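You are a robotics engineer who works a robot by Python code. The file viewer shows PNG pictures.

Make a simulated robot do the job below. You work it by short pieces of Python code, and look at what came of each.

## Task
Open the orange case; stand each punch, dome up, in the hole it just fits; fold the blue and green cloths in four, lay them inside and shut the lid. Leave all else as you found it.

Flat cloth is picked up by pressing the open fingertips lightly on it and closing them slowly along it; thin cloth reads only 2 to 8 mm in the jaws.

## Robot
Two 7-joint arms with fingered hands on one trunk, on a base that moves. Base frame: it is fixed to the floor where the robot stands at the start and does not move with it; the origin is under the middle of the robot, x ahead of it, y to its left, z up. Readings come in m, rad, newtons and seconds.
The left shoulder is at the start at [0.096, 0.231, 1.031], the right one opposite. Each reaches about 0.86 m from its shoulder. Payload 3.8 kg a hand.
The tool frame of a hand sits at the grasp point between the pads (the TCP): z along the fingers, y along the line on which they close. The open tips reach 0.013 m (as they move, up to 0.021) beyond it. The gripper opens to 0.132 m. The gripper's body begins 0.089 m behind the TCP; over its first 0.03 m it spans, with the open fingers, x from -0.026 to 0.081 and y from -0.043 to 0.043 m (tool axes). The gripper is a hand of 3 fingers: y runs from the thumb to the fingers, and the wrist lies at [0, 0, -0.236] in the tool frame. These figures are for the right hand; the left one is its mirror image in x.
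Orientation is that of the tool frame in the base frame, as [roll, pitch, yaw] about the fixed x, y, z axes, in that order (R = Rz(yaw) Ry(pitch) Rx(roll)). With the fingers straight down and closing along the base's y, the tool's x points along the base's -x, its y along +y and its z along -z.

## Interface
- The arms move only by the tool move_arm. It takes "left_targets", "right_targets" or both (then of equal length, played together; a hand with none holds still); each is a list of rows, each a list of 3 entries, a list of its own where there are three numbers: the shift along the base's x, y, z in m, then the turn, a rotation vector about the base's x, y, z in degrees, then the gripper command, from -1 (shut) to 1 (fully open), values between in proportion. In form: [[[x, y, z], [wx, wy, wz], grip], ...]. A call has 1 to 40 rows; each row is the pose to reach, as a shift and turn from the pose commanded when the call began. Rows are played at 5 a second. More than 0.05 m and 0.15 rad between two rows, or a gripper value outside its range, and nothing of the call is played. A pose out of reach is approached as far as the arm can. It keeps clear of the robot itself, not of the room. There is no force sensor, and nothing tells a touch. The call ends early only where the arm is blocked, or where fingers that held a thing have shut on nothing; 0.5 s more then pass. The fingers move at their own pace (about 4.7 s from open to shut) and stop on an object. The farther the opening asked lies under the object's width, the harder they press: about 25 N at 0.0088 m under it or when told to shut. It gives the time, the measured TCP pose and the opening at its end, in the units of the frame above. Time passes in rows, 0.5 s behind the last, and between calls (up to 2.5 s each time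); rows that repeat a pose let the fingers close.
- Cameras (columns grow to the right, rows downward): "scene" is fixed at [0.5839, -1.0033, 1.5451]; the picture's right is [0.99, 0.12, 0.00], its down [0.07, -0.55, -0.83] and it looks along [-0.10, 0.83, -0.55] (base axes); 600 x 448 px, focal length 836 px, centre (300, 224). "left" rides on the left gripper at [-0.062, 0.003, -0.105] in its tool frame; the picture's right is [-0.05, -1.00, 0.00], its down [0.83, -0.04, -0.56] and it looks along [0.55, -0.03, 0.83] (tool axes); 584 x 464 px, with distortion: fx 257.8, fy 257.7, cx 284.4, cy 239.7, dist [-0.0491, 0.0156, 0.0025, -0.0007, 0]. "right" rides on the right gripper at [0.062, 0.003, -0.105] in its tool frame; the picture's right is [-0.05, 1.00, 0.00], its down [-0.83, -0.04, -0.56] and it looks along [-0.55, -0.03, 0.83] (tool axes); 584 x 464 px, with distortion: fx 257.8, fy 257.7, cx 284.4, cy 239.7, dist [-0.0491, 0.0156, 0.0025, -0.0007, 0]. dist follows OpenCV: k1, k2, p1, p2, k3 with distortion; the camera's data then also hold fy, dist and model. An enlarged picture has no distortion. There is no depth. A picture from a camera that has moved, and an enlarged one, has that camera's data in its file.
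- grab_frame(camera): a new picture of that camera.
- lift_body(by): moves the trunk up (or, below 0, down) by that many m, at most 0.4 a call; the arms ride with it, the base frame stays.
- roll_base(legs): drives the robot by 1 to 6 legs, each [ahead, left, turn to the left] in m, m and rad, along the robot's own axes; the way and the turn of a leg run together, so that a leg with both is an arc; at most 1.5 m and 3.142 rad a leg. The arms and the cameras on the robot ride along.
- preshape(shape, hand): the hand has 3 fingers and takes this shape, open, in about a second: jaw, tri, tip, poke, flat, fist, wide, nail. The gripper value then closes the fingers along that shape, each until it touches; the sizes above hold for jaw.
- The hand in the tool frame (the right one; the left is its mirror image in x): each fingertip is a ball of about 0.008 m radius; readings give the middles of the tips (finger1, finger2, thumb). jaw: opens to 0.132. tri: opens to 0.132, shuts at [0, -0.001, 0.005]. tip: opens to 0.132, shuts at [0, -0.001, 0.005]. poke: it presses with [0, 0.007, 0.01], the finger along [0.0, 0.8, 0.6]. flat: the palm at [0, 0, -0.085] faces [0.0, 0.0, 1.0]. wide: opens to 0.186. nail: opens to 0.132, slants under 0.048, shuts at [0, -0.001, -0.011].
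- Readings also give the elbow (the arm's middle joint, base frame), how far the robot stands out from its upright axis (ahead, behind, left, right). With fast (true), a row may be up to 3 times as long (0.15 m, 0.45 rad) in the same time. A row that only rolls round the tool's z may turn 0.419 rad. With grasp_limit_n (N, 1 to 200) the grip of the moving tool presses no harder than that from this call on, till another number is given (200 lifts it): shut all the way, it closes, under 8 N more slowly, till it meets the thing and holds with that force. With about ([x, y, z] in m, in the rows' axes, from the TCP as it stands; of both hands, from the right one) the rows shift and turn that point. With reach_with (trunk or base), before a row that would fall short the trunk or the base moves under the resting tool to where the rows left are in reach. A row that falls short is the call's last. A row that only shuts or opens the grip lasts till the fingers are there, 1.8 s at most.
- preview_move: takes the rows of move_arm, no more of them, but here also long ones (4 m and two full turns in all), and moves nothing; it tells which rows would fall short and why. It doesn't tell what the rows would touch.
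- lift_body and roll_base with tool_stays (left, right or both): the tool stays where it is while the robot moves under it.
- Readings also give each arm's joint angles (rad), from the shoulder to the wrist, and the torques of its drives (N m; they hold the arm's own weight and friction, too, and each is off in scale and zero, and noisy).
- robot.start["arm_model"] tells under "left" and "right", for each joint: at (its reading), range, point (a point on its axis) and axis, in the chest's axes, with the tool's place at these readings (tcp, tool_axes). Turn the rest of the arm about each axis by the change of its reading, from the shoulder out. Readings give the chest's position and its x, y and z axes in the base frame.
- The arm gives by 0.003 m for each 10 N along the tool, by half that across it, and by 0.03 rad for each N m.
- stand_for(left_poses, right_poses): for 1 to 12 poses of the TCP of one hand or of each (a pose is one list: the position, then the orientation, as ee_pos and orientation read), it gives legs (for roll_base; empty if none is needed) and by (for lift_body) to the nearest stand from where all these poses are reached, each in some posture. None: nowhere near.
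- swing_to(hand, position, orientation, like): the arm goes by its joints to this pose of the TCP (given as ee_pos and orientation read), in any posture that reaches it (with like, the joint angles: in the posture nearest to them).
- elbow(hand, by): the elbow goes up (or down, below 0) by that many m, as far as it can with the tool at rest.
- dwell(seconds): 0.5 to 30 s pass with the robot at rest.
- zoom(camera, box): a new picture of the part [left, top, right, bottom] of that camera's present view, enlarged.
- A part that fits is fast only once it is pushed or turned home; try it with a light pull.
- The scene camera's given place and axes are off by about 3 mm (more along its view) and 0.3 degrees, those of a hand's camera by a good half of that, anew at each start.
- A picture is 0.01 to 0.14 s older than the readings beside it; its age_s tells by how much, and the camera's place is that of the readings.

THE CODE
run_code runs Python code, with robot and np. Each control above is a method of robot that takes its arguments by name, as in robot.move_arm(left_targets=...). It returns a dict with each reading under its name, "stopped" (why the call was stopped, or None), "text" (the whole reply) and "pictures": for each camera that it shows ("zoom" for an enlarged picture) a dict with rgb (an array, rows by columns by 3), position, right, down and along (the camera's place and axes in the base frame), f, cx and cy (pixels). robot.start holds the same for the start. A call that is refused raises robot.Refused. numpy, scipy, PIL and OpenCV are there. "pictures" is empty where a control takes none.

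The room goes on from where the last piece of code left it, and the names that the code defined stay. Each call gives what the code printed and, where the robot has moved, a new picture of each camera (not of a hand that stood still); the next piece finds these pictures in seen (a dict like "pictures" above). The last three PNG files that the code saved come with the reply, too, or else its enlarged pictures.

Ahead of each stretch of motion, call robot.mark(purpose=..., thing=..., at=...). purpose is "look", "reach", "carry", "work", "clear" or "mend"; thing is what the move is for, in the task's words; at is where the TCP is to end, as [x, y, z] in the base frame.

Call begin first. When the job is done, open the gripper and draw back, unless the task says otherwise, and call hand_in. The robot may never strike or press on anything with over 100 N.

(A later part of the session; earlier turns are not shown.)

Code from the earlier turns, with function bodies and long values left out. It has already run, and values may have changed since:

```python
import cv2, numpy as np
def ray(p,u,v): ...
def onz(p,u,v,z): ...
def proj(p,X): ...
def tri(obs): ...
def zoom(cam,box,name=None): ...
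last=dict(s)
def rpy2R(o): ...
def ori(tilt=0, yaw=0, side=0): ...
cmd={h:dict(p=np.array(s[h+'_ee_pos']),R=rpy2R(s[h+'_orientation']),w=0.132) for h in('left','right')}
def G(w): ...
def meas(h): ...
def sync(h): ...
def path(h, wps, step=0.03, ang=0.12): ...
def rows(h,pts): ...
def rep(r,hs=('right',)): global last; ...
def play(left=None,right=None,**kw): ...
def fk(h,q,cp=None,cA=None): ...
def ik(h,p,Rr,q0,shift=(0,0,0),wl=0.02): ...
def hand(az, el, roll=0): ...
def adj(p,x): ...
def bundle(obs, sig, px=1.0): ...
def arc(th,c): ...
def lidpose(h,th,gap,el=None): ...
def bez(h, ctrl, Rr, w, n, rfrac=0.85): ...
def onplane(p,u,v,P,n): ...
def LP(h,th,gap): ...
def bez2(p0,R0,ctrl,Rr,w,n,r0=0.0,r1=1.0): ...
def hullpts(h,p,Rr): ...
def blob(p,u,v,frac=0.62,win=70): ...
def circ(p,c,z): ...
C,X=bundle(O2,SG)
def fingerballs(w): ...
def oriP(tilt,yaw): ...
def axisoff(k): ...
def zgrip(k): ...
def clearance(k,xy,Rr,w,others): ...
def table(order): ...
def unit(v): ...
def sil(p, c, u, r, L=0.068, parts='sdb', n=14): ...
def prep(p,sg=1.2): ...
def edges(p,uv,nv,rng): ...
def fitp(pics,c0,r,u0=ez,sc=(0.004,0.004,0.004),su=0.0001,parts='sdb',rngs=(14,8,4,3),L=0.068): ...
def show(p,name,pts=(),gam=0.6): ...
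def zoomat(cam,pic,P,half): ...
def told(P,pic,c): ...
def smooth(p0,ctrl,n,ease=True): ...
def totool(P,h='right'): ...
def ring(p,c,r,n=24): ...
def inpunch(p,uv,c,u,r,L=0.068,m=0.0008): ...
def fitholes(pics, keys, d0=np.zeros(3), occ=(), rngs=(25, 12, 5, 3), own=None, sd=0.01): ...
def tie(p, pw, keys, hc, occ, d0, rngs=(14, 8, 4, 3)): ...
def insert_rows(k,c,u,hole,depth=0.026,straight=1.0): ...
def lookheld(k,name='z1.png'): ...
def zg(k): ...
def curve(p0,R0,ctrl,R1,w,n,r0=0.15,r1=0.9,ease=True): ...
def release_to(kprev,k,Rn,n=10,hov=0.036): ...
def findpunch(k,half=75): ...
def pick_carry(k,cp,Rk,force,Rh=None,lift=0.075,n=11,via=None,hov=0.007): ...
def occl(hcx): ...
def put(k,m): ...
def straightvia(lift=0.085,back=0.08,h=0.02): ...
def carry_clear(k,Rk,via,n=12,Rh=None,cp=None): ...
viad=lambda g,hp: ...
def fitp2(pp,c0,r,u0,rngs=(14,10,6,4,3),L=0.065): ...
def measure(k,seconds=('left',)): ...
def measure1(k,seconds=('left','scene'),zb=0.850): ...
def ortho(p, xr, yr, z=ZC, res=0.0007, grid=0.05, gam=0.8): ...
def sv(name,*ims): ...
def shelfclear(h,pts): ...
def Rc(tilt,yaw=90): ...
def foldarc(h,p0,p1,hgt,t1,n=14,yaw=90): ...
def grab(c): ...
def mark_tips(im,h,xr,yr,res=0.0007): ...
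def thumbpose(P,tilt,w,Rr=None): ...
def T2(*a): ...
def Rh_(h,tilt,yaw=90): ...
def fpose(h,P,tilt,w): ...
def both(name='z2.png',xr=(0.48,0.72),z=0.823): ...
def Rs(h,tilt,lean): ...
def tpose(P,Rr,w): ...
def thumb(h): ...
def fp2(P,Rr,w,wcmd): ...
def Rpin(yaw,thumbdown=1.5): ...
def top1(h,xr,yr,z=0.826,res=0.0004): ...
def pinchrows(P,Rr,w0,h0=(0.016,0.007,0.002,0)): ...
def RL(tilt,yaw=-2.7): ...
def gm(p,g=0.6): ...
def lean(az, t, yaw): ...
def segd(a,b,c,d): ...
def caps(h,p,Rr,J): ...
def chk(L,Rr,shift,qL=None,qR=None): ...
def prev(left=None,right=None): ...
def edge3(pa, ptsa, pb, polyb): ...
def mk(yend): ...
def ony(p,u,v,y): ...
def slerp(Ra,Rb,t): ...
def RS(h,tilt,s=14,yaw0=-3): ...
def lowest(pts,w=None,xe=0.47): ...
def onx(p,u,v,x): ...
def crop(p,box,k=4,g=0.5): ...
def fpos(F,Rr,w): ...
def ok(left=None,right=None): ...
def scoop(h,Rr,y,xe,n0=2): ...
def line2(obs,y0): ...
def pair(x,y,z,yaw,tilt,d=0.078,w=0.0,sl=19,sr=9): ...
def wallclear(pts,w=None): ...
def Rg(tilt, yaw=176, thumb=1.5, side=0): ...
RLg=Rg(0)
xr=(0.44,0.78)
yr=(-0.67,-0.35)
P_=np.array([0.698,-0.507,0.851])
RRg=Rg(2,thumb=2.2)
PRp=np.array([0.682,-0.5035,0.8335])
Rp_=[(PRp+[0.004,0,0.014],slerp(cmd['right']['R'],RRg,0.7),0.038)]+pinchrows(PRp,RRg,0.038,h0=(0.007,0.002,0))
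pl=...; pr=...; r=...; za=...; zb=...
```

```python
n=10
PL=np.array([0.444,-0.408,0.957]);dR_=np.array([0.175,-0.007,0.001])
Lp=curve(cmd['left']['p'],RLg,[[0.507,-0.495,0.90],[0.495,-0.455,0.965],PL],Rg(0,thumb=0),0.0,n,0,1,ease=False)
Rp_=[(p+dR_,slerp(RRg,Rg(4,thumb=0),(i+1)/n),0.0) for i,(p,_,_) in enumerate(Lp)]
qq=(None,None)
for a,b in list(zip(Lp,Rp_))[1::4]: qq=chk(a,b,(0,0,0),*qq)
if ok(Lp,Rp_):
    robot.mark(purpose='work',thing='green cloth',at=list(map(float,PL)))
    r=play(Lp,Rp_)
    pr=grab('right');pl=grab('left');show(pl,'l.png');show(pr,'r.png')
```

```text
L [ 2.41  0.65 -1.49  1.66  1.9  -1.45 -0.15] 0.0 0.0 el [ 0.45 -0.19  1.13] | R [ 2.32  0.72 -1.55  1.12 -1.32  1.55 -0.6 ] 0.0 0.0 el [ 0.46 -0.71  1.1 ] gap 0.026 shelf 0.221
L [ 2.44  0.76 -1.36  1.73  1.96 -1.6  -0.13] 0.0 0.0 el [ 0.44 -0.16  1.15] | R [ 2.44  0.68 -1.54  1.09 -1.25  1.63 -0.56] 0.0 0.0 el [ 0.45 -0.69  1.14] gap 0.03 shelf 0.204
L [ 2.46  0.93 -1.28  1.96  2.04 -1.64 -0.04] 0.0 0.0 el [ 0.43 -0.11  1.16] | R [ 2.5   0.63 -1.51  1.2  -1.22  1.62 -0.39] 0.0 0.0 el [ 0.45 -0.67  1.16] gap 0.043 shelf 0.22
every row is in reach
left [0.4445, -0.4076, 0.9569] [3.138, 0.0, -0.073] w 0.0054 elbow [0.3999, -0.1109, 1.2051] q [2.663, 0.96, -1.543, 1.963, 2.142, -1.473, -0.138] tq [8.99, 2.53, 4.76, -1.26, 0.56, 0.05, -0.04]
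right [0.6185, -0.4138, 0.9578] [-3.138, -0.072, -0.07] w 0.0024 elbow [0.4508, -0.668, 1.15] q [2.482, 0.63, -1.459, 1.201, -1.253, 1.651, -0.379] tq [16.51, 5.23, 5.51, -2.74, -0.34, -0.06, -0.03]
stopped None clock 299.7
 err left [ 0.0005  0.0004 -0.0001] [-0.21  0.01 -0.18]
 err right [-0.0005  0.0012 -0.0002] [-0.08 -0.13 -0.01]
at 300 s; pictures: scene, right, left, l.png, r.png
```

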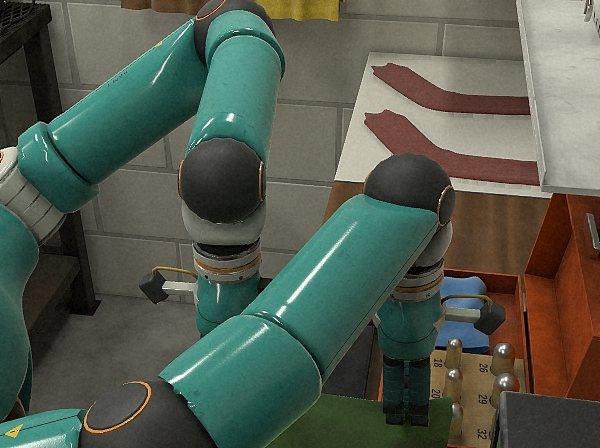

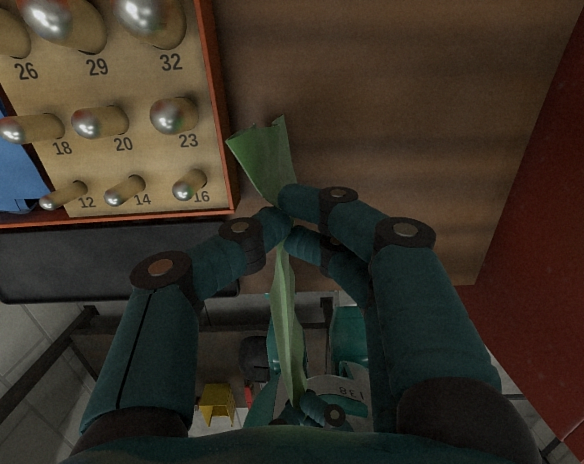

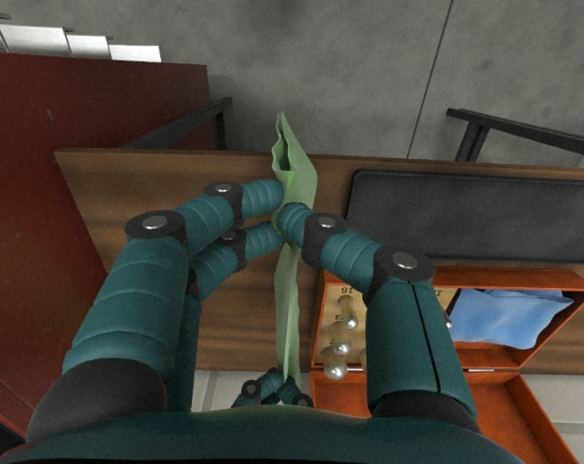

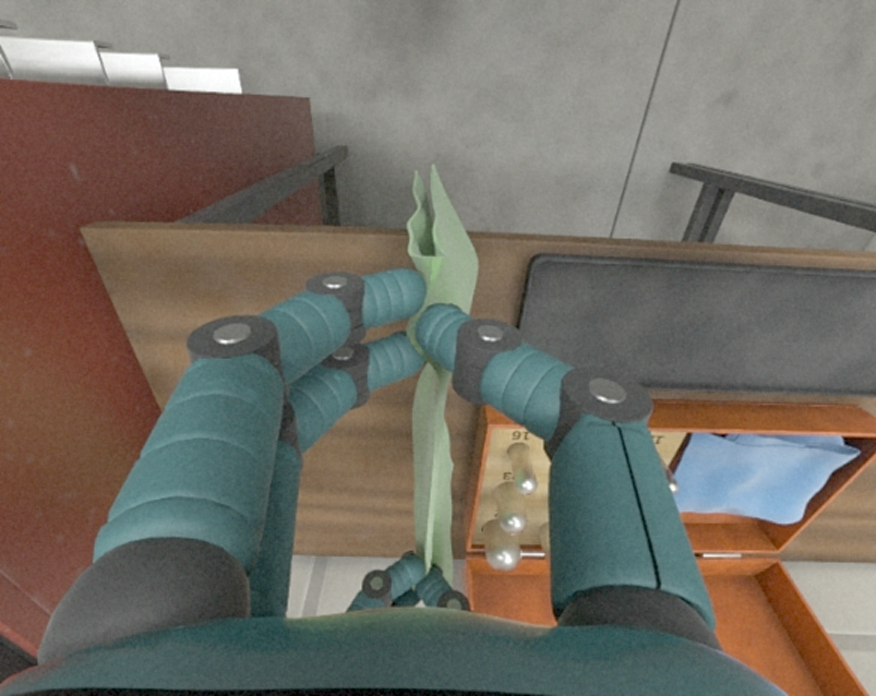

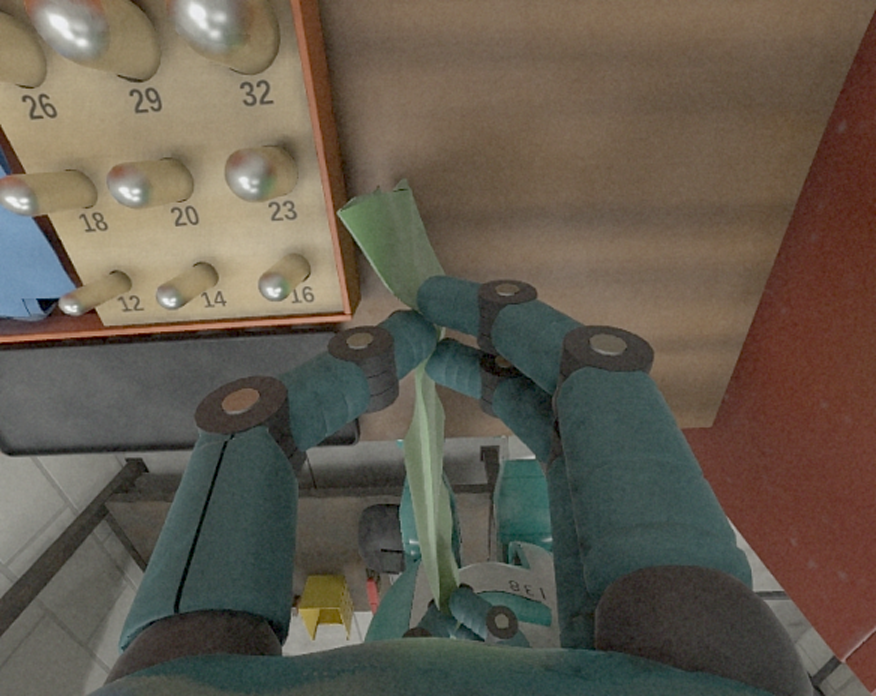

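```python
seq=[(0.437,-0.418,0.953),(0.435,-0.437,0.944),(0.434,-0.459,0.935),(0.433,-0.481,0.923),(0.432,-0.501,0.908),(0.432,-0.518,0.891),(0.431,-0.531,0.873),(0.431,-0.540,0.856),(0.431,-0.545,0.843),(0.431,-0.546,0.839)]
dR_=np.array([0.174,-0.007,0.002])
Lp=[(np.array(p),Rg(0,thumb=0,side=12*min(1,(i+1)/8)),0.0) for i,p in enumerate(seq)]
Rp_=[(np.array(p)+dR_,Rg(4,thumb=0,side=12*min(1,(i+1)/8)),0.0) for i,p in enumerate(seq)]
qq=(None,None)
for a,b in list(zip(Lp,Rp_))[1::4]: qq=chk(a,b,(0,0,0),*qq)
if ok(Lp,Rp_):
    robot.mark(purpose='work',thing='green cloth',at=list(map(float,Lp[-1][0])))
    r=play(Lp,Rp_)
    pr=grab('right');pl=grab('left');show(pl,'l.png');show(pr,'r.png')
```

```text
L [ 2.52  0.81 -1.37  1.92  2.05 -1.61  0.01] 0.0 0.0 el [ 0.43 -0.15  1.17] | R [ 2.44  0.77 -1.45  1.39 -1.24  1.58 -0.34] 0.0 0.0 el [ 0.45 -0.72  1.15] gap 0.044 shelf 0.242
L [ 2.49  0.47 -1.43  1.67  1.96 -1.63  0.07] 0.0 0.0 el [ 0.45 -0.26  1.14] | R [ 2.27  1.07 -1.41  1.66 -1.3   1.43 -0.4 ] 0.0 0.0 el [ 0.43 -0.81  1.11] gap 0.041 shelf 0.307
L [ 2.43  0.32 -1.49  1.56  1.89 -1.61  0.08] 0.0 0.0 el [ 0.45 -0.3   1.11] | R [ 2.12  1.16 -1.39  1.74 -1.36  1.32 -0.45] 0.0 0.0 el [ 0.42 -0.85  1.08] gap 0.038 shelf 0.349
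every row is in reach
left [0.4308, -0.5463, 0.8392] [-2.937, 0.018, -0.064] w 0.0054 elbow [0.4329, -0.3049, 1.1439] q [2.546, 0.323, -1.625, 1.555, 2.014, -1.487, 0.023] tq [9.88, 5.92, 4.69, -0.35, 0.1, 0.07, 0.03]
right [0.6044, -0.5509, 0.8444] [-2.927, -0.061, -0.066] w 0.0024 elbow [0.4189, -0.8469, 1.0818] q [2.15, 1.159, -1.421, 1.742, -1.34, 1.304, -0.454] tq [9.49, 1.14, 5.41, -1.59, -0.06, -0.13, -0.05]
stopped None clock 304.9
 err left [-0.0002 -0.0003  0.0002] [-0.24  0.22  0.25]
 err right [-0.0006  0.0021  0.0034] [ 0.03 -0.34  0.14]
at 305 s; pictures: scene, right, left, l.png, r.png
```

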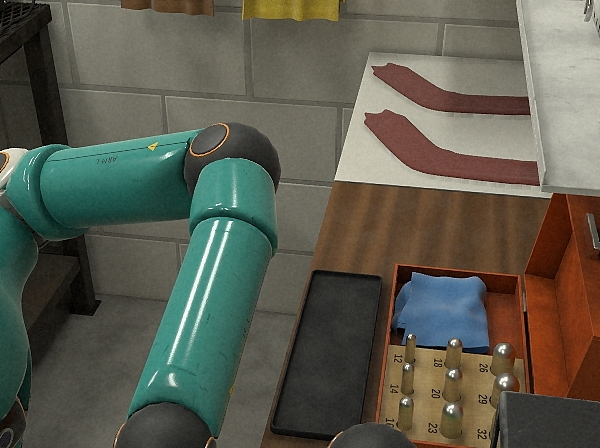

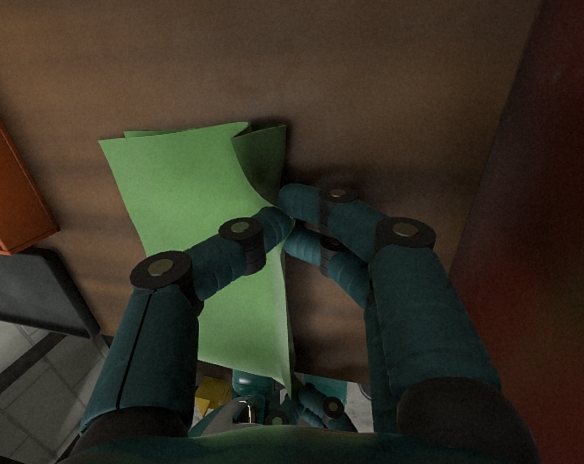

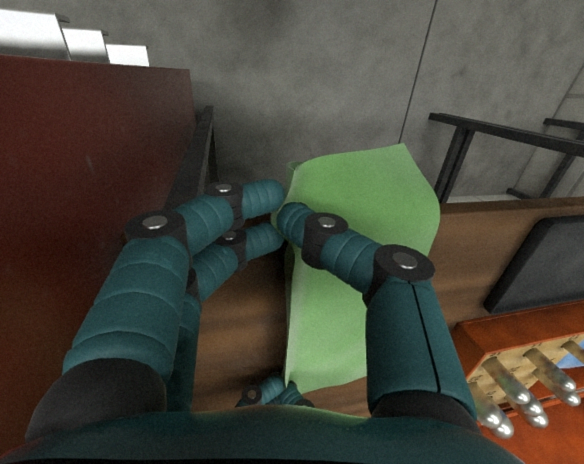

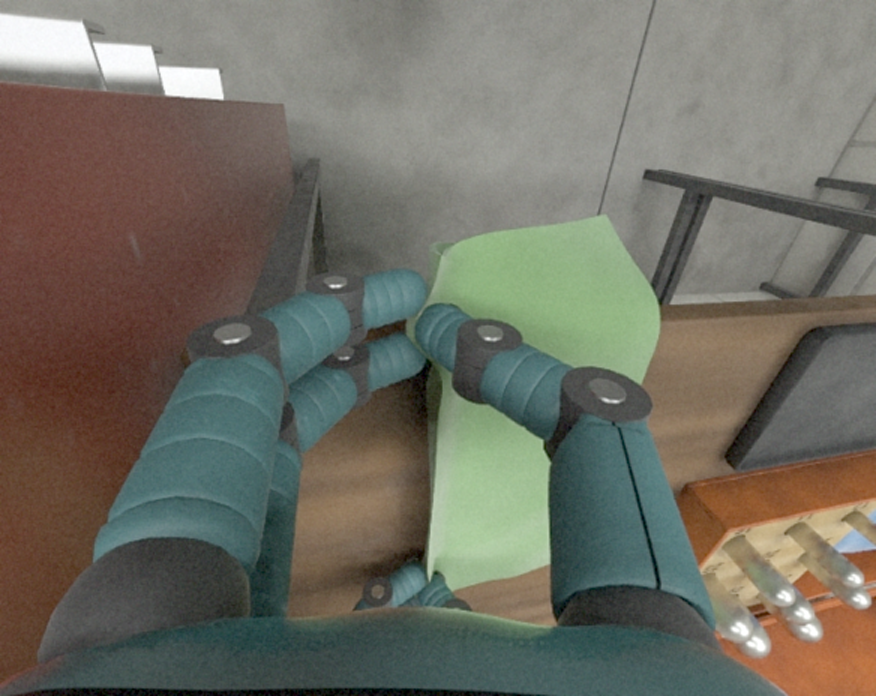

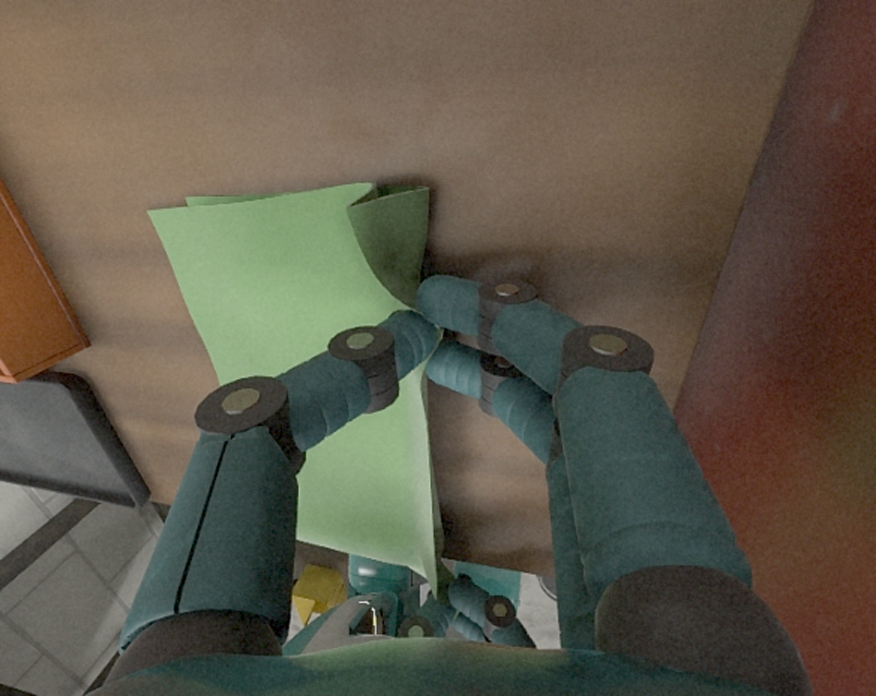

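```python
pl0=cmd['left']['p'].copy();pr0=cmd['right']['p']+[0,0.001,0.004];Rl=cmd['left']['R'];Rr=cmd['right']['R']
st=[(0,0.003,0.0),(0,0.004,0.024),(-0.012,0.004,0.024),(-0.024,0.006,0.024),(-0.026,0.022,0.024),(-0.02,0.05,0.03)]
Lp=[(pl0+[0,a,b],Rl,w) for a,b,w in st];Rp_=[(pr0+[0,a,b],Rr,w) for a,b,w in st]
B=fingerballs(0.024);print(min(float((p+R.apply(B[:,:3]))[:,1].min()) for p,R,w in Rp_), Rp_[3][0]+Rr.apply([0,0.045,-0.12]))
if ok(Lp,Rp_):
    robot.mark(purpose='clear',thing='green cloth',at=list(map(float,Lp[-1][0])))
    r=play(Lp,Rp_)
    pr=grab('right');pl=grab('left');show(pl,'l.png');show(pr,'r.png')
    xr=(0.38,0.72);yr=(-0.66,-0.36)
    sv('z1.png',ortho(pr,xr,yr,z=0.826,res=0.0006,grid=0.02),ortho(pl,xr,yr,z=0.825,res=0.0006,grid=0.02))
```

```text
-0.6311780807448176 [ 0.5943 -0.6449  0.9586]
every row is in reach
left [0.4318, -0.5656, 0.8892] [-2.936, 0.017, -0.064] w 0.0292 elbow [0.419, -0.319, 1.164] q [2.618, 0.291, -1.567, 1.44, 2.082, -1.583, -0.026] tq [9.67, 7.09, 4.57, -0.93, 0.04, -0.03, 0.0]
right [0.6051, -0.5703, 0.895] [-2.927, -0.056, -0.066] w 0.0302 elbow [0.406, -0.8561, 1.1052] q [2.229, 1.211, -1.396, 1.712, -1.257, 1.398, -0.504] tq [13.62, 3.1, 6.63, -1.79, 0.03, -0.15, -0.06]
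stopped None clock 307.0
 err left [0.0008 0.0004 0.0002] [-0.18  0.16  0.25]
 err right [0.0001 0.0017 0.    ] [ 0.05 -0.05  0.14]
at 307 s; pictures: scene, right, left, l.png, r.png, z1.png
```

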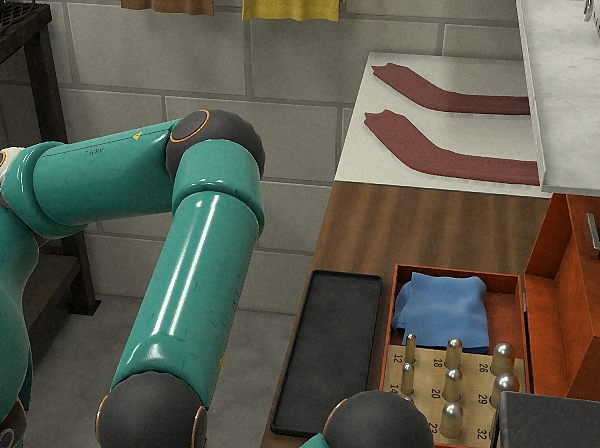

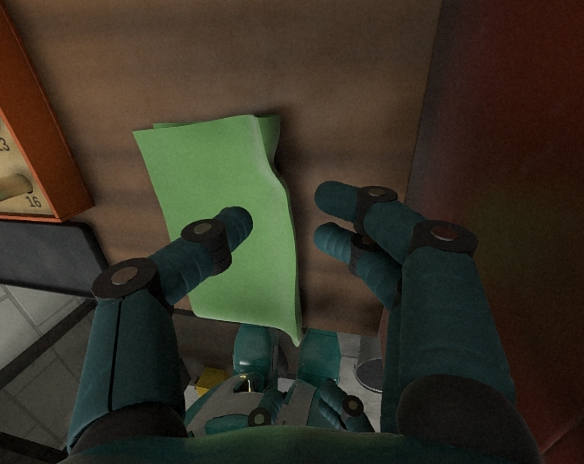

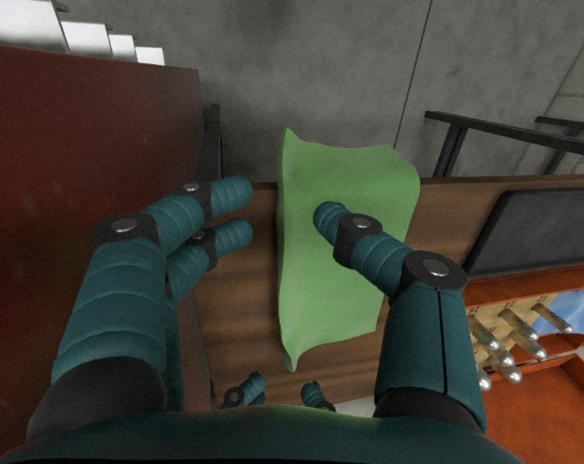

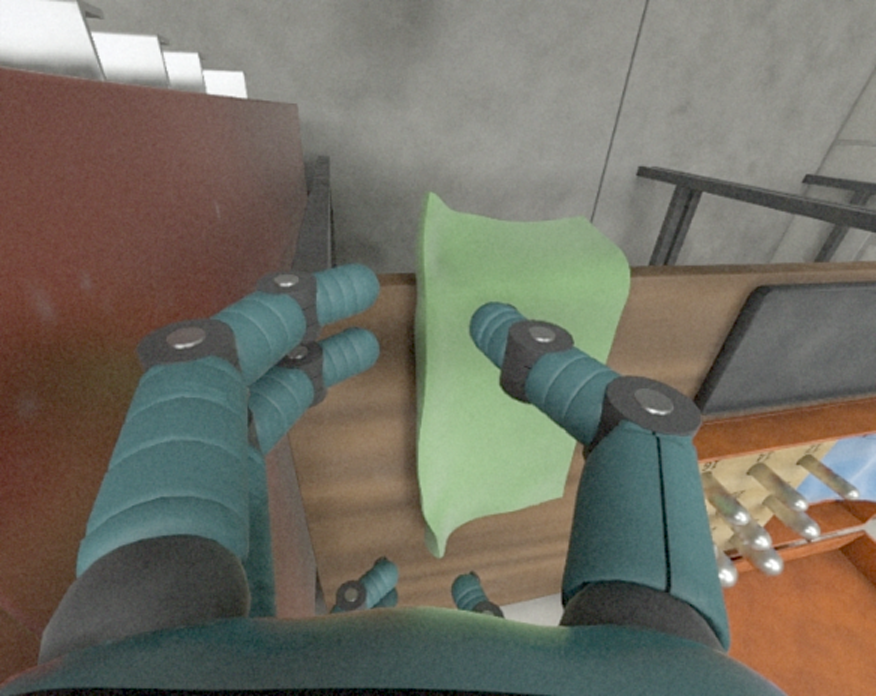

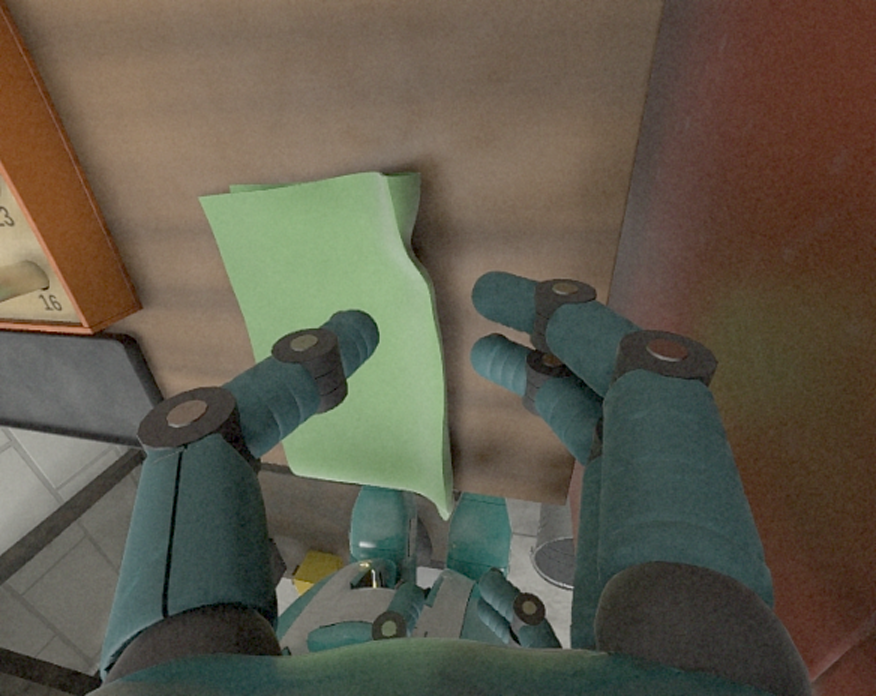

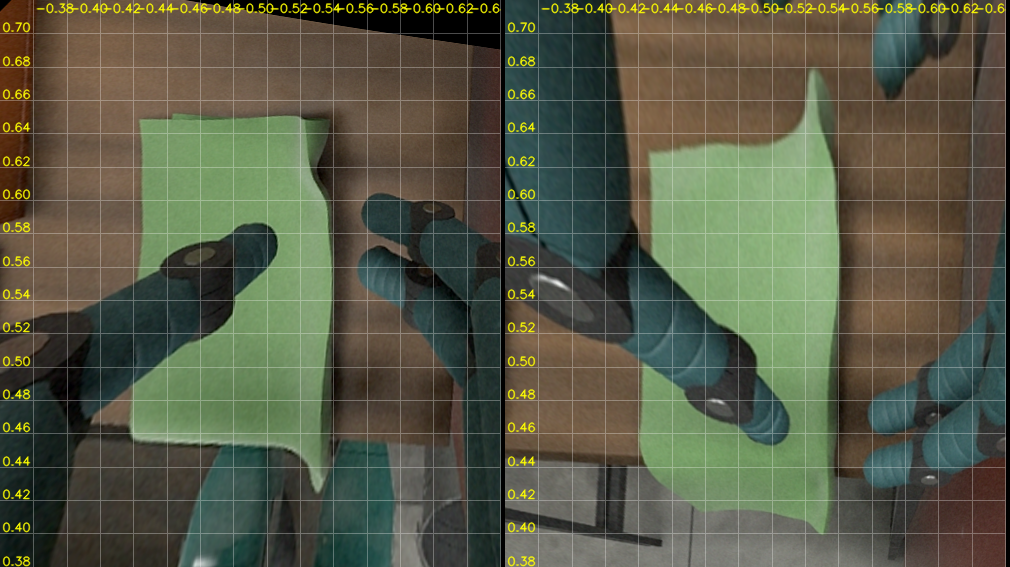

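```python
za=zoom('right',(130,290,430,440));sv('z1.png',gm(za,0.45))
ps=adj(grab('scene'),C['s'])
print('bench foot (scene)',onz(ps,88,308,0))
print('cabinet corner at floor / edge', [onz(pl,u/1.5,v/1.5,z).round(3) for u,v,z in[(297,103,0.0),(297,103,0.1),(0,68,0.975)]])
for u,v in[(297,103),(150,86),(0,68)]:
    o,d=ray(pl,u/1.5,v/1.5);print([ (o+d*(y-o[1])/d[1]).round(3) for y in(-0.66,-0.675,-0.69)])
print('bin',onz(pr,558/1.5,560/1.5,0).round(3),onz(pr,533/1.5,560/1.5,0).round(3),onz(pr,558/1.5,585/1.5,0).round(3))
print(last['robot x, y, heading'],last['stands out'])
```

```text
bench foot (scene) [-0.272   0.8206  0.    ]
cabinet corner at floor / edge [array([ 0.352, -0.658,  0.   ]), array([ 0.354, -0.65 ,  0.1  ]), array([ 0.368, -0.596,  0.975])]
[array([ 0.352, -0.66 , -0.033]), array([ 0.348, -0.675, -0.241]), array([ 0.345, -0.69 , -0.449])]
[array([ 0.358, -0.66 ,  0.779]), array([ 0.356, -0.675,  0.736]), array([ 0.354, -0.69 ,  0.692])]
[array([ 0.359, -0.66 ,  0.866]), array([ 0.357, -0.675,  0.84 ]), array([ 0.355, -0.69 ,  0.814])]
bin [-0.858 -0.766  0.   ] [-0.879 -0.669  0.   ] [-1.035 -0.779  0.   ]
[0.0517, -0.4423, 0.006] [0.63, 0.29, 0.31, 0.49]
at 307 s; pictures: z1.png
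```

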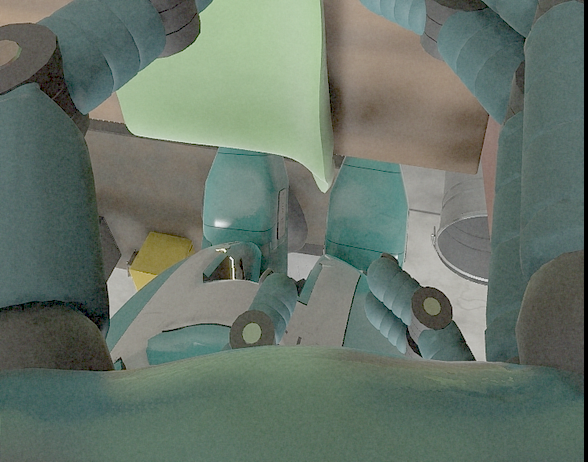

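```python
def camat(pic,h,p,rpy):
    p0,R0=meas(h);R1=rpy2R(rpy);T=R1*R0.inv();q=dict(pic);q['position']=np.array(p)+T.apply(np.array(pic['position'])-p0)
    for k in('right','down','along'): q[k]=T.apply(np.array(pic[k]))
    return q
q1=camat(pr,'right',[0.6185,-0.4138,0.9578],[-3.138,-0.072,-0.07])
print('feet',onz(q1,135/1.5,462/1.5,0).round(3),onz(q1,490/1.5,449/1.5,0).round(3))
q2=camat(pr,'right',[0.7042,-0.515,0.9353],[3.127,-0.122,-0.071])
print('bucket rim',T2((q2,545,575),(pr,562,560)),[onz(pr,562/1.5,560/1.5,z).round(3) for z in(0.25,0.3,0.35)])
print('bucket foot',onz(za,465,175,0).round(3))
print('left leg',T2((q1,135,462),(q1,135,462)) if 0 else '')
for sh in [(-0.13,-0.05,0),(-0.13,-0.05,0.08),(-0.10,-0.05,0.1)]:
    print(sh)
    for x,z,tl,tr in[(0.40,0.83,55,55),(0.455,0.81,76,70),(0.435,0.85,76,70)]:
        q=chk(([x+0.003,-0.452,z],RS('left',tl,20)),([x,-0.525,z],RS('right',tr,8)),sh,np.array([2.14,1.0,-2.0,2.4,-0.08,-1.47,-0.96]),np.array([2.3,0.7,-2.0,2.2,-2.7,1.5,2.4]))
```

```text
feet [-0.241  0.827  0.   ] [-0.326 -0.527  0.   ]
bucket rim (array([-0.1093, -0.6925,  0.4905]), [0.0017, 0.0017]) [array([-0.477, -0.736,  0.25 ]), array([-0.401, -0.727,  0.3  ]), array([-0.325, -0.718,  0.35 ])]
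bucket foot [-0.536 -0.738  0.   ]
left leg 
(-0.13, -0.05, 0)
L [ 2.85  0.64 -2.55  2.49  0.12 -1.08 -0.23] 0.006 0.01 el [ 0.27 -0.25  1.23] | R [ 2.3   0.8  -1.8   2.47 -2.54  1.67  2.29] 0.0 0.0 el [ 0.33 -0.79  1.09] gap 0.025 shelf 0.435
L [ 1.79  1.02 -1.71  2.35 -0.3  -1.35 -1.2 ] 0.0 0.0 el [ 0.29 -0.08  0.97] | R [ 2.35  0.64 -2.13  2.31 -2.84  1.7   2.48] 0.0 0.0 el [ 0.34 -0.74  1.09] gap 0.026 shelf 0.437
L [ 1.87  1.05 -1.69  2.48 -0.2  -1.43 -1.23] 0.0 0.0 el [ 0.29 -0.08  1.  ] | R [ 2.34  0.72 -1.97  2.41 -2.79  1.79  2.36] 0.0 0.0 el [ 0.33 -0.76  1.1 ] gap 0.026 shelf 0.427
(-0.13, -0.05, 0.08)
L [ 1.84  1.01 -1.75  2.43  0.04 -1.3  -1.13] 0.0 0.0 el [ 0.3  -0.09  1.06] | R [ 2.14  0.69 -1.95  2.37 -2.76  1.68  2.37] 0.0 0.0 el [ 0.34 -0.77  1.11] gap 0.025 shelf 0.435
L [ 1.62  0.93 -1.75  2.18 -0.51 -1.3  -1.14] 0.0 0.0 el [ 0.28 -0.09  0.99] | R [ 2.34  0.38 -2.39  2.15 -2.84  1.67  2.79] 0.0 0.0 el [ 0.34 -0.66  1.15] gap 0.026 shelf 0.437
L [ 1.66  0.97 -1.73  2.32 -0.44 -1.39 -1.2 ] 0.0 0.0 el [ 0.28 -0.09  1.01] | R [ 2.34  0.49 -2.25  2.28 -2.84  1.76  2.65] 0.0 0.0 el [ 0.34 -0.69  1.16] gap 0.026 shelf 0.427
(-0.1, -0.05, 0.1)
L [ 1.75  0.97 -1.77  2.47 -0.06 -1.4  -1.12] 0.0 0.0 el [ 0.32 -0.1   1.05] | R [ 2.13  0.59 -2.03  2.4  -2.78  1.77  2.49] 0.0 0.0 el [ 0.38 -0.74  1.12] gap 0.025 shelf 0.435
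L [ 1.52  0.91 -1.75  2.2  -0.59 -1.36 -1.17] 0.0 0.0 el [ 0.3  -0.09  0.99] | R [ 2.27  0.32 -2.39  2.17 -2.84  1.77  2.82] 0.0 0.0 el [ 0.37 -0.65  1.14] gap 0.026 shelf 0.437
L [ 1.55  0.94 -1.73  2.35 -0.53 -1.45 -1.25] 0.0 0.0 el [ 0.3  -0.09  1.  ] | R [ 2.27  0.41 -2.27  2.3  -2.84  1.88  2.71] 0.0 0.0 el [ 0.37 -0.68  1.15] gap 0.026 shelf 0.427
at 307 s; pictures: none, as the robot has not moved
```

```python
def pose6(p,Rr): return list(map(float,p))+list(map(float,Rr.as_euler('xyz')))
RLs=RS('left',74,20);RRs=RS('right',50,10)
LPs=[pose6([0.41,-0.45,0.81],RLs),pose6([0.46,-0.45,0.81],RLs),pose6([0.435,-0.45,0.85],RLs)]
RPs=[pose6([0.41,-0.522,0.82],RRs),pose6([0.45,-0.522,0.82],RRs),pose6([0.435,-0.522,0.84],RRs)]
try:
    s_=robot.stand_for(left_poses=LPs,right_poses=RPs);print(s_['text'])
except Exception as e: print(e)
print(robot.start['text'][:2500])
```

```text
legs: [[-0.075, 0.0, 0.0]]
by: 0.1
clock: 0.0
left_ee_pos: [0.5019, 0.0341, 1.077]
left_orientation: [3.141, -0.005, 3.134]
left_grip_width: 0.132
left_shape: jaw
left_fingertips: [[-0.0124, 0.0743, 0.0051], [0.0123, 0.0737, 0.005], [0.0, -0.0748, 0.0042]]
left_joint angles: [2.742, 0.81, -1.539, 1.281, -0.962, 1.813, -0.48]
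left_joint torques: [10.08, 3.64, 4.31, -1.25, -0.01, 0.19, 0.0]
left_elbow: [0.3511, 0.276, 1.2261]
right_ee_pos: [0.2865, -0.2381, 1.0636]
right_orientation: [-3.133, 0.002, 3.136]
right_grip_width: 0.132
right_shape: jaw
right_fingertips: [[0.0122, 0.0745, 0.0055], [-0.0123, 0.074, 0.0052], [0.0004, -0.0747, 0.0041]]
right_joint angles: [0.848, 2.388, 0.482, 2.105, -0.518, 1.703, 2.512]
right_joint torques: [2.92, 6.12, 3.26, -4.9, 0.02, 0.06, -0.03]
right_elbow: [0.101, -0.463, 1.2361]
trunk travel left (down, up): [-0.313, 0.168]
robot x, y, heading: [0.0002, -0.0027, -0.001]
stands out: [0.59, 0.29, 0.35, 0.54]
chest position: [0.0533, 0.0001, 1.0142]
chest axes: [[0.8508, 0.0, -0.5254], [0.0, 1.0, 0.0], [0.5254, 0.0, 0.8508]]
at 307 s; pictures: scene
```

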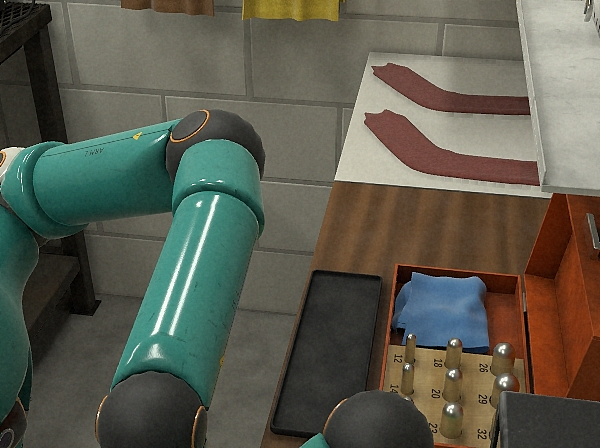

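```python
robot.mark(purpose='reach',thing='green cloth',at=[0.41,-0.45,0.81])
r=robot.lift_body(by=0.15,tool_stays='both');rep(r,('left','right'))
for k in('robot x, y, heading','stands out','chest position','chest axes','trunk travel left (down, up)'): print(k,r[k])
sync('left');sync('right')
print(fk('left',np.array(r['left_joint angles']))[2][1],fk('right',np.array(r['right_joint angles']))[2][1])
print(robot.stand_for(left_poses=LPs,right_poses=RPs)['text'])
```

```text
left [0.4314, -0.5656, 0.8876] [-2.934, 0.016, -0.071] w 0.0292 elbow [0.378, -0.348, 1.243] q [2.121, 0.066, -1.799, 1.265, 1.991, -1.307, -0.166] tq [10.62, 7.33, 3.98, -0.48, -0.08, -0.08, 0.04]
right [0.605, -0.5705, 0.8939] [-2.929, -0.054, -0.073] w 0.0302 elbow [0.3851, -0.8221, 1.2069] q [1.728, 0.939, -1.6, 1.48, -1.332, 1.073, -0.654] tq [16.69, 5.46, 6.49, -1.09, 0.03, -0.05, -0.02]
stopped None clock 310.1
robot x, y, heading [0.0517, -0.4423, 0.006]
stands out [0.63, 0.28, 0.32, 0.46]
chest position [0.0514, -0.44, 1.1656]
chest axes [[0.9757, 0.0078, -0.2191], [-0.008, 1.0, 0.0], [0.2191, 0.0018, 0.9757]]
trunk travel left (down, up) [-0.463, 0.018]
[ 0.0925 -0.2059  1.1863] [ 0.0974 -0.6756  1.1788]
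legs: []
by: 0.0
at 310 s; pictures: scene
```

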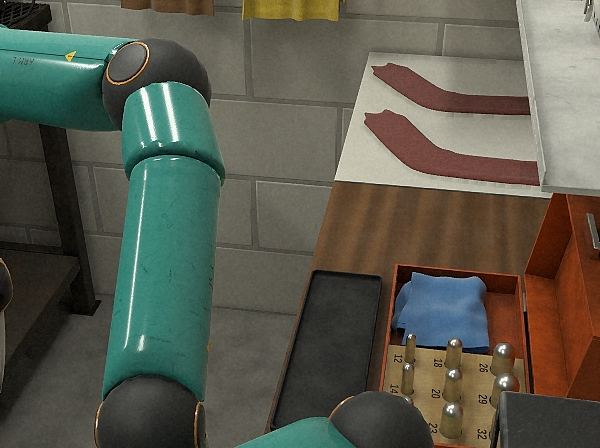

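```python
def cabclear(h,pts):
    best=1;sx=1 if h=='right' else -1
    for p,Rr,w in pts:
        B=[tuple(b) for b in fingerballs(max(w,0.0065))[::3]]+[(0,0,-0.236,0.045),(sx*0.065,0,-0.108,0.024),(-sx*0.04,0,-0.155,0.028),(0,0,-0.18,0.042),(0,0,-0.11,0.047)]
        B=np.array(B);Q=p+Rr.apply(B[:,:3]);ye=-0.657-0.045*(Q[:,0]-0.35)
        d=np.sqrt(np.maximum(0,0.35-Q[:,0])**2+np.maximum(0,Q[:,1]-ye)**2+np.maximum(0,Q[:,2]-0.975)**2)-B[:,3];best=min(best,d.min())
    return round(float(best),3)
def toedge(dx=0.0,dy=0.0,n=15):
    o=np.array([dx,dy,0])
    a=fpos([0.403,-0.447,0.768],RLs,0.078);b=fpos([0.385,-0.522,0.785],RRs,0.06)
    Lp=curve(cmd['left']['p'],cmd['left']['R'],[cmd['left']['p']+[-0.02,0.12,0.0],np.array([0.39,-0.42,0.86])+o,a[0]+o],RLs,0.078,n,0.0,0.95,ease=False)
    Rp_=curve(cmd['right']['p'],cmd['right']['R'],[cmd['right']['p']+[-0.06,0.05,0.03],np.array([0.41,-0.525,0.91])+o,b[0]+o],RRs,0.06,n,0.0,1.0,ease=False)
    return Lp,Rp_
for dx,dy in[(0,0),(0.045,0.0),(0.045,0.04)]:
    Lp,Rp_=toedge(dx,dy);print(dx,dy,cabclear('right',Rp_),lowest(Rp_,xe=0.44+dx)[-5:],lowest(Lp,xe=0.445+dx)[-5:])
    o=np.array([dx,dy,0])
    ok(Lp+[fpos(np.array(F)+o,RLs,w) for F,w in[([0.455,-0.447,0.766],0.078),([0.433,-0.447,0.82],0.05),([0.433,-0.447,0.82],0.01)]],Rp_+[fpos(np.array(F)+o,RRs,w) for F,w in[([0.432,-0.522,0.785],0.06),([0.432,-0.522,0.815],0.05),([0.432,-0.522,0.82],0.01)]])
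    qq=(None,None)
    for a,b in list(zip(Lp,Rp_))[2::4]: qq=chk(a,b,(0,0,0),*qq)
```

```text
0 0 0.022 [0.028, 0.03, 0.037, 0.032, 0.016] [0.052, 0.048, 0.042, 0.034, 0.029]
left hand would fall short: row 7, 8, 9, 10, 11, 12, 13, 14, 15 (row 7: the arm would meet the robot's body; short by 0.008 m and 0.105 rad; another posture of the arm reaches the last pose; with reach_with the robot looks for a place from which the rows are in reach)
right hand would fall short: row 12, 13, 14, 15, 16, 17, 18 (row 12: joint 4, 5 at its end (1 is at the shoulder); short by 0.016 m and 0.105 rad; another posture of the arm reaches the last pose; with reach_with the robot looks for a place from which the rows are in reach)
L [ 2.12  0.18 -1.79  1.72  1.57 -1.36 -0.03] 0.0 0.0 el [ 0.39 -0.32  1.26] | R [ 1.65  1.07 -1.49  1.85 -1.62  0.95 -0.07] 0.0 0.0 el [ 0.36 -0.86  1.2 ] gap 0.047 shelf 0.367
L [ 2.16  0.11 -1.97  2.11  1.09 -1.49  0.14] 0.0 0.0 el [ 0.38 -0.34  1.25] | R [ 1.38  1.13 -1.28  2.28 -2.21  1.07  0.76] 0.0 0.0 el [ 0.33 -0.9   1.15] gap 0.049 shelf 0.407
L [ 2.03 -0.07 -2.28  2.24  0.59 -1.8   0.14] 0.0 0.0 el [ 0.37 -0.37  1.19] | R [ 0.6   0.7  -0.75  2.49 -2.84  1.6   0.8 ] 0.004 0.01 el [ 0.23 -0.85  0.93] gap 0.06 shelf 0.445
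L [ 1.24  0.48 -2.06  2.14 -0.61 -1.72 -1.05] 0.0 0.0 el [ 0.36 -0.13  1.  ] | R [ 1.92  0.26 -2.41  2.41 -2.84  1.65  2.98] 0.001 0.02 el [ 0.42 -0.62  1.19] gap 0.055 shelf 0.466
0.045 0.0 0.024 [0.033, 0.035, 0.039, 0.032, 0.016] [0.06, 0.052, 0.044, 0.035, 0.029]
right hand would fall short: row 13, 14, 15, 16, 17, 18 (row 13: joint 5 at its end (1 is at the shoulder); short by 0.016 m and 0.105 rad; another posture of the arm reaches the last pose; with reach_with the robot looks for a place from which the rows are in reach)
L [ 2.12  0.18 -1.79  1.7   1.56 -1.36 -0.04] 0.0 0.0 el [ 0.39 -0.32  1.26] | R [ 1.65  1.07 -1.5   1.83 -1.61  0.95 -0.08] 0.0 0.0 el [ 0.36 -0.86  1.2 ] gap 0.047 shelf 0.364
L [ 2.13  0.15 -1.97  2.07  1.06 -1.48  0.07] 0.0 0.0 el [ 0.39 -0.32  1.25] | R [ 1.41  1.12 -1.3   2.21 -2.17  1.03  0.71] 0.0 0.0 el [ 0.34 -0.89  1.15] gap 0.049 shelf 0.39
L [ 1.97  0.07 -2.26  2.19  0.47 -1.75 -0.02] 0.0 0.0 el [ 0.39 -0.32  1.19] | R [ 1.09  0.99 -1.22  2.42 -2.74  1.34  1.27] 0.0 0.0 el [ 0.32 -0.89  1.06] gap 0.06 shelf 0.415
L [ 1.33  0.51 -2.05  2.07 -0.53 -1.61 -0.96] 0.0 0.0 el [ 0.38 -0.13  1.03] | R [ 2.01  0.3  -2.46  2.31 -2.84  1.46  2.98] 0.002 0.03 el [ 0.41 -0.62  1.22] gap 0.055 shelf 0.431
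0.045 0.04 0.039 [0.033, 0.035, 0.039, 0.032, 0.016] [0.06, 0.052, 0.044, 0.035, 0.029]
every row is in reach
L [ 2.12  0.19 -1.79  1.72  1.56 -1.36 -0.04] 0.0 0.0 el [ 0.39 -0.31  1.26] | R [ 1.65  1.06 -1.5   1.82 -1.62  0.95 -0.08] 0.0 0.0 el [ 0.36 -0.86  1.2 ] gap 0.047 shelf 0.362
L [ 2.13  0.19 -1.99  2.12  1.03 -1.48  0.09] 0.0 0.0 el [ 0.39 -0.31  1.25] | R [ 1.43  1.07 -1.32  2.19 -2.19  1.06  0.75] 0.0 0.0 el [ 0.35 -0.88  1.15] gap 0.049 shelf 0.386
L [ 1.94  0.15 -2.32  2.26  0.38 -1.79 -0.01] 0.0 0.0 el [ 0.4  -0.3   1.19] | R [ 1.23  0.9  -1.34  2.38 -2.74  1.38  1.38] 0.0 0.0 el [ 0.35 -0.85  1.07] gap 0.06 shelf 0.411
L [ 1.28  0.64 -2.06  2.13 -0.63 -1.56 -0.97] 0.0 0.0 el [ 0.36 -0.09  1.04] | R [ 1.87  0.38 -2.26  2.26 -2.84  1.52  2.74] 0.0 0.0 el [ 0.42 -0.65  1.19] gap 0.055 shelf 0.429
at 310 s; pictures: scene
```

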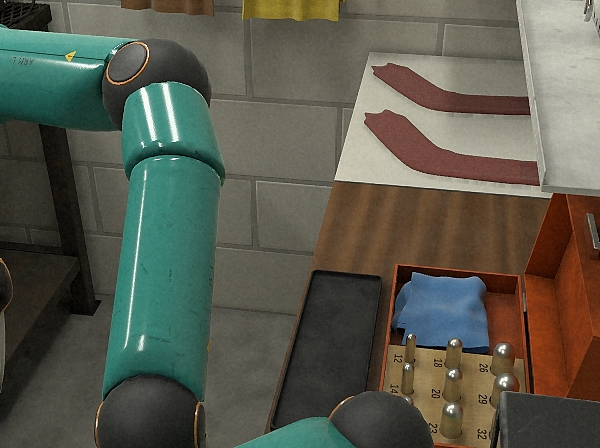

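```python
r=robot.roll_base(legs=[[-0.04,-0.04,0]],tool_stays='both');rep(r,('left','right'));print(r['robot x, y, heading'],r['stands out'])
sync('left');sync('right')
RLs=RS('left',72,23);RRs=RS('right',44,4)
def toedge(n=15):
    a=fpos([0.405,-0.447,0.772],RLs,0.078);b=fpos([0.382,-0.522,0.797],RRs,0.066)
    Lp=curve(cmd['left']['p'],cmd['left']['R'],[cmd['left']['p']+[0.0,0.14,0.0],np.array([0.40,-0.41,0.86]),a[0]],RLs,0.078,n,0.0,0.95,ease=False)
    Rp_=curve(cmd['right']['p'],cmd['right']['R'],[cmd['right']['p']+[-0.06,0.06,0.035],np.array([0.40,-0.52,0.93]),b[0]],RRs,0.066,n,0.0,1.0,ease=False)
    return Lp,Rp_
Lp,Rp_=toedge();print(cabclear('right',Rp_),lowest(Rp_,xe=0.40)[-7:],lowest(Lp,xe=0.415)[-7:])
g_=ok(Lp+[fpos(F,RLs,w) for F,w in[([0.455,-0.447,0.766],0.078),([0.433,-0.447,0.82],0.05),([0.433,-0.447,0.82],0.01)]],Rp_+[fpos(F,RRs,w) for F,w in[([0.432,-0.522,0.797],0.066),([0.432,-0.522,0.815],0.05),([0.432,-0.522,0.82],0.01)]])
qq=(None,None)
for a,b in list(zip(Lp,Rp_))[2::3]: qq=chk(a,b,(0,0,0),*qq)
```

```text
left [0.4311, -0.5662, 0.888] [-2.934, 0.014, -0.071] w 0.0292 elbow [0.3531, -0.3541, 1.2429] q [2.082, 0.173, -1.819, 1.285, 1.953, -1.309, -0.248] tq [10.68, 6.85, 4.19, -0.53, 0.03, -0.01, 0.0]
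right [0.605, -0.5707, 0.8948] [-2.929, -0.054, -0.072] w 0.0302 elbow [0.367, -0.8088, 1.193] q [1.737, 0.756, -1.571, 1.218, -1.295, 1.127, -0.731] tq [17.97, 5.81, 5.97, -1.17, 0.03, -0.17, -0.01]
stopped None clock 312.0
[0.0106, -0.4795, 0.007] [0.67, 0.28, 0.31, 0.41]
0.034 [0.05, 0.042, 0.032, 0.021, 0.011, 0.009, 0.01] [0.013, 0.014, 0.015, 0.011, 0.007, 0.001, -0.003]
every row is in reach
L [ 2.06  0.35 -1.81  1.76  1.48 -1.33 -0.14] 0.0 0.0 el [ 0.36 -0.3   1.25] | R [ 1.71  0.89 -1.51  1.63 -1.57  1.   -0.09] 0.0 0.0 el [ 0.35 -0.85  1.2 ] gap 0.04 shelf 0.356
L [ 2.04  0.39 -1.93  2.1   1.03 -1.43 -0.05] 0.0 0.0 el [ 0.37 -0.28  1.25] | R [ 1.64  0.95 -1.44  1.98 -1.96  1.04  0.6 ] 0.0 0.0 el [ 0.34 -0.87  1.19] gap 0.043 shelf 0.382
L [ 1.96  0.35 -2.14  2.28  0.55 -1.62 -0.04] 0.0 0.0 el [ 0.37 -0.28  1.22] | R [ 1.56  0.92 -1.44  2.24 -2.32  1.24  1.21] 0.0 0.0 el [ 0.34 -0.87  1.16] gap 0.055 shelf 0.414
L [ 1.42  0.63 -2.01  2.3  -0.27 -1.72 -0.79] 0.0 0.0 el [ 0.34 -0.15  1.07] | R [ 1.55  0.78 -1.6   2.35 -2.6   1.48  1.76] 0.0 0.0 el [ 0.36 -0.83  1.14] gap 0.069 shelf 0.441
L [ 1.06  0.78 -1.79  2.17 -0.71 -1.31 -1.17] 0.0 0.0 el [ 0.28 -0.08  1.01] | R [ 1.57  0.58 -1.83  2.27 -2.74  1.64  2.27] 0.0 0.0 el [ 0.37 -0.78  1.12] gap 0.059 shelf 0.456
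at 312 s; pictures: scene
```

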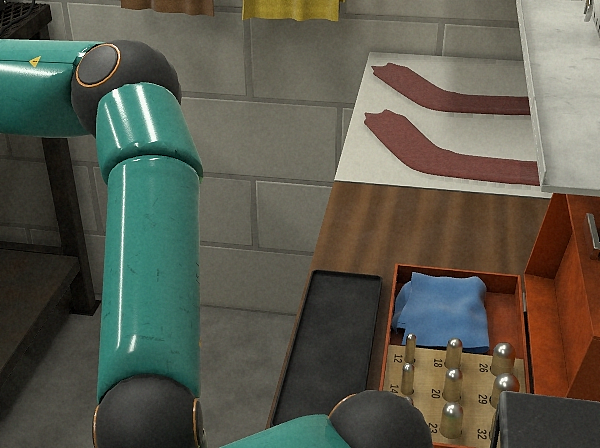

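```python
def toedge(n=15):
    a=fpos([0.392,-0.447,0.774],RLs,0.078);b=fpos([0.370,-0.522,0.802],RRs,0.075)
    Lp=curve(cmd['left']['p'],cmd['left']['R'],[cmd['left']['p']+[0.0,0.14,0.0],np.array([0.385,-0.41,0.86]),a[0]],RLs,0.078,n,0.0,0.95,ease=False)
    Rp_=curve(cmd['right']['p'],cmd['right']['R'],[cmd['right']['p']+[-0.06,0.06,0.035],np.array([0.39,-0.52,0.935]),b[0]],RRs,0.075,n,0.0,1.0,ease=False)
    return Lp,Rp_
Lp,Rp_=toedge();print(cabclear('right',Rp_),lowest(Rp_,xe=0.40)[-7:],lowest(Lp,xe=0.415)[-7:])
if ok(Lp,Rp_):
    robot.mark(purpose='reach',thing='green cloth',at=list(map(float,Lp[-1][0])))
    r=play(Lp,Rp_)
    pr=grab('right');pl=grab('left');show(pl,'l.png');show(pr,'r.png')
```

```text
0.034 [0.052, 0.044, 0.036, 0.028, 0.022, 0.021, 0.022] [0.022, 0.024, 0.026, 0.024, 0.02, 0.014, 0.01]
every row is in reach
left [0.4013, -0.4457, 0.8201] [-1.864, -0.121, -2.007] w 0.0775 elbow [0.3721, -0.2829, 1.125] q [1.742, 0.246, -2.559, 2.183, -0.291, -1.843, -0.365] tq [8.65, 4.22, 1.9, 3.37, -0.52, -0.8, -0.11]
right [0.3988, -0.5244, 0.8368] [-2.374, 0.052, -1.574] w 0.0742 elbow [0.3621, -0.79, 1.0901] q [1.475, 0.6, -1.728, 2.309, -2.773, 1.73, 2.169] tq [12.43, 3.52, 5.28, 2.01, -0.42, 0.45, -0.09]
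stopped None clock 315.5
 err left [-0.0009 -0.0001 -0.    ] [ 0.06  0.13 -0.03]
 err right [-0.0004 -0.0005 -0.0004] [0.1  0.09 0.04]
at 315 s; pictures: scene, right, left, l.png, r.png
```

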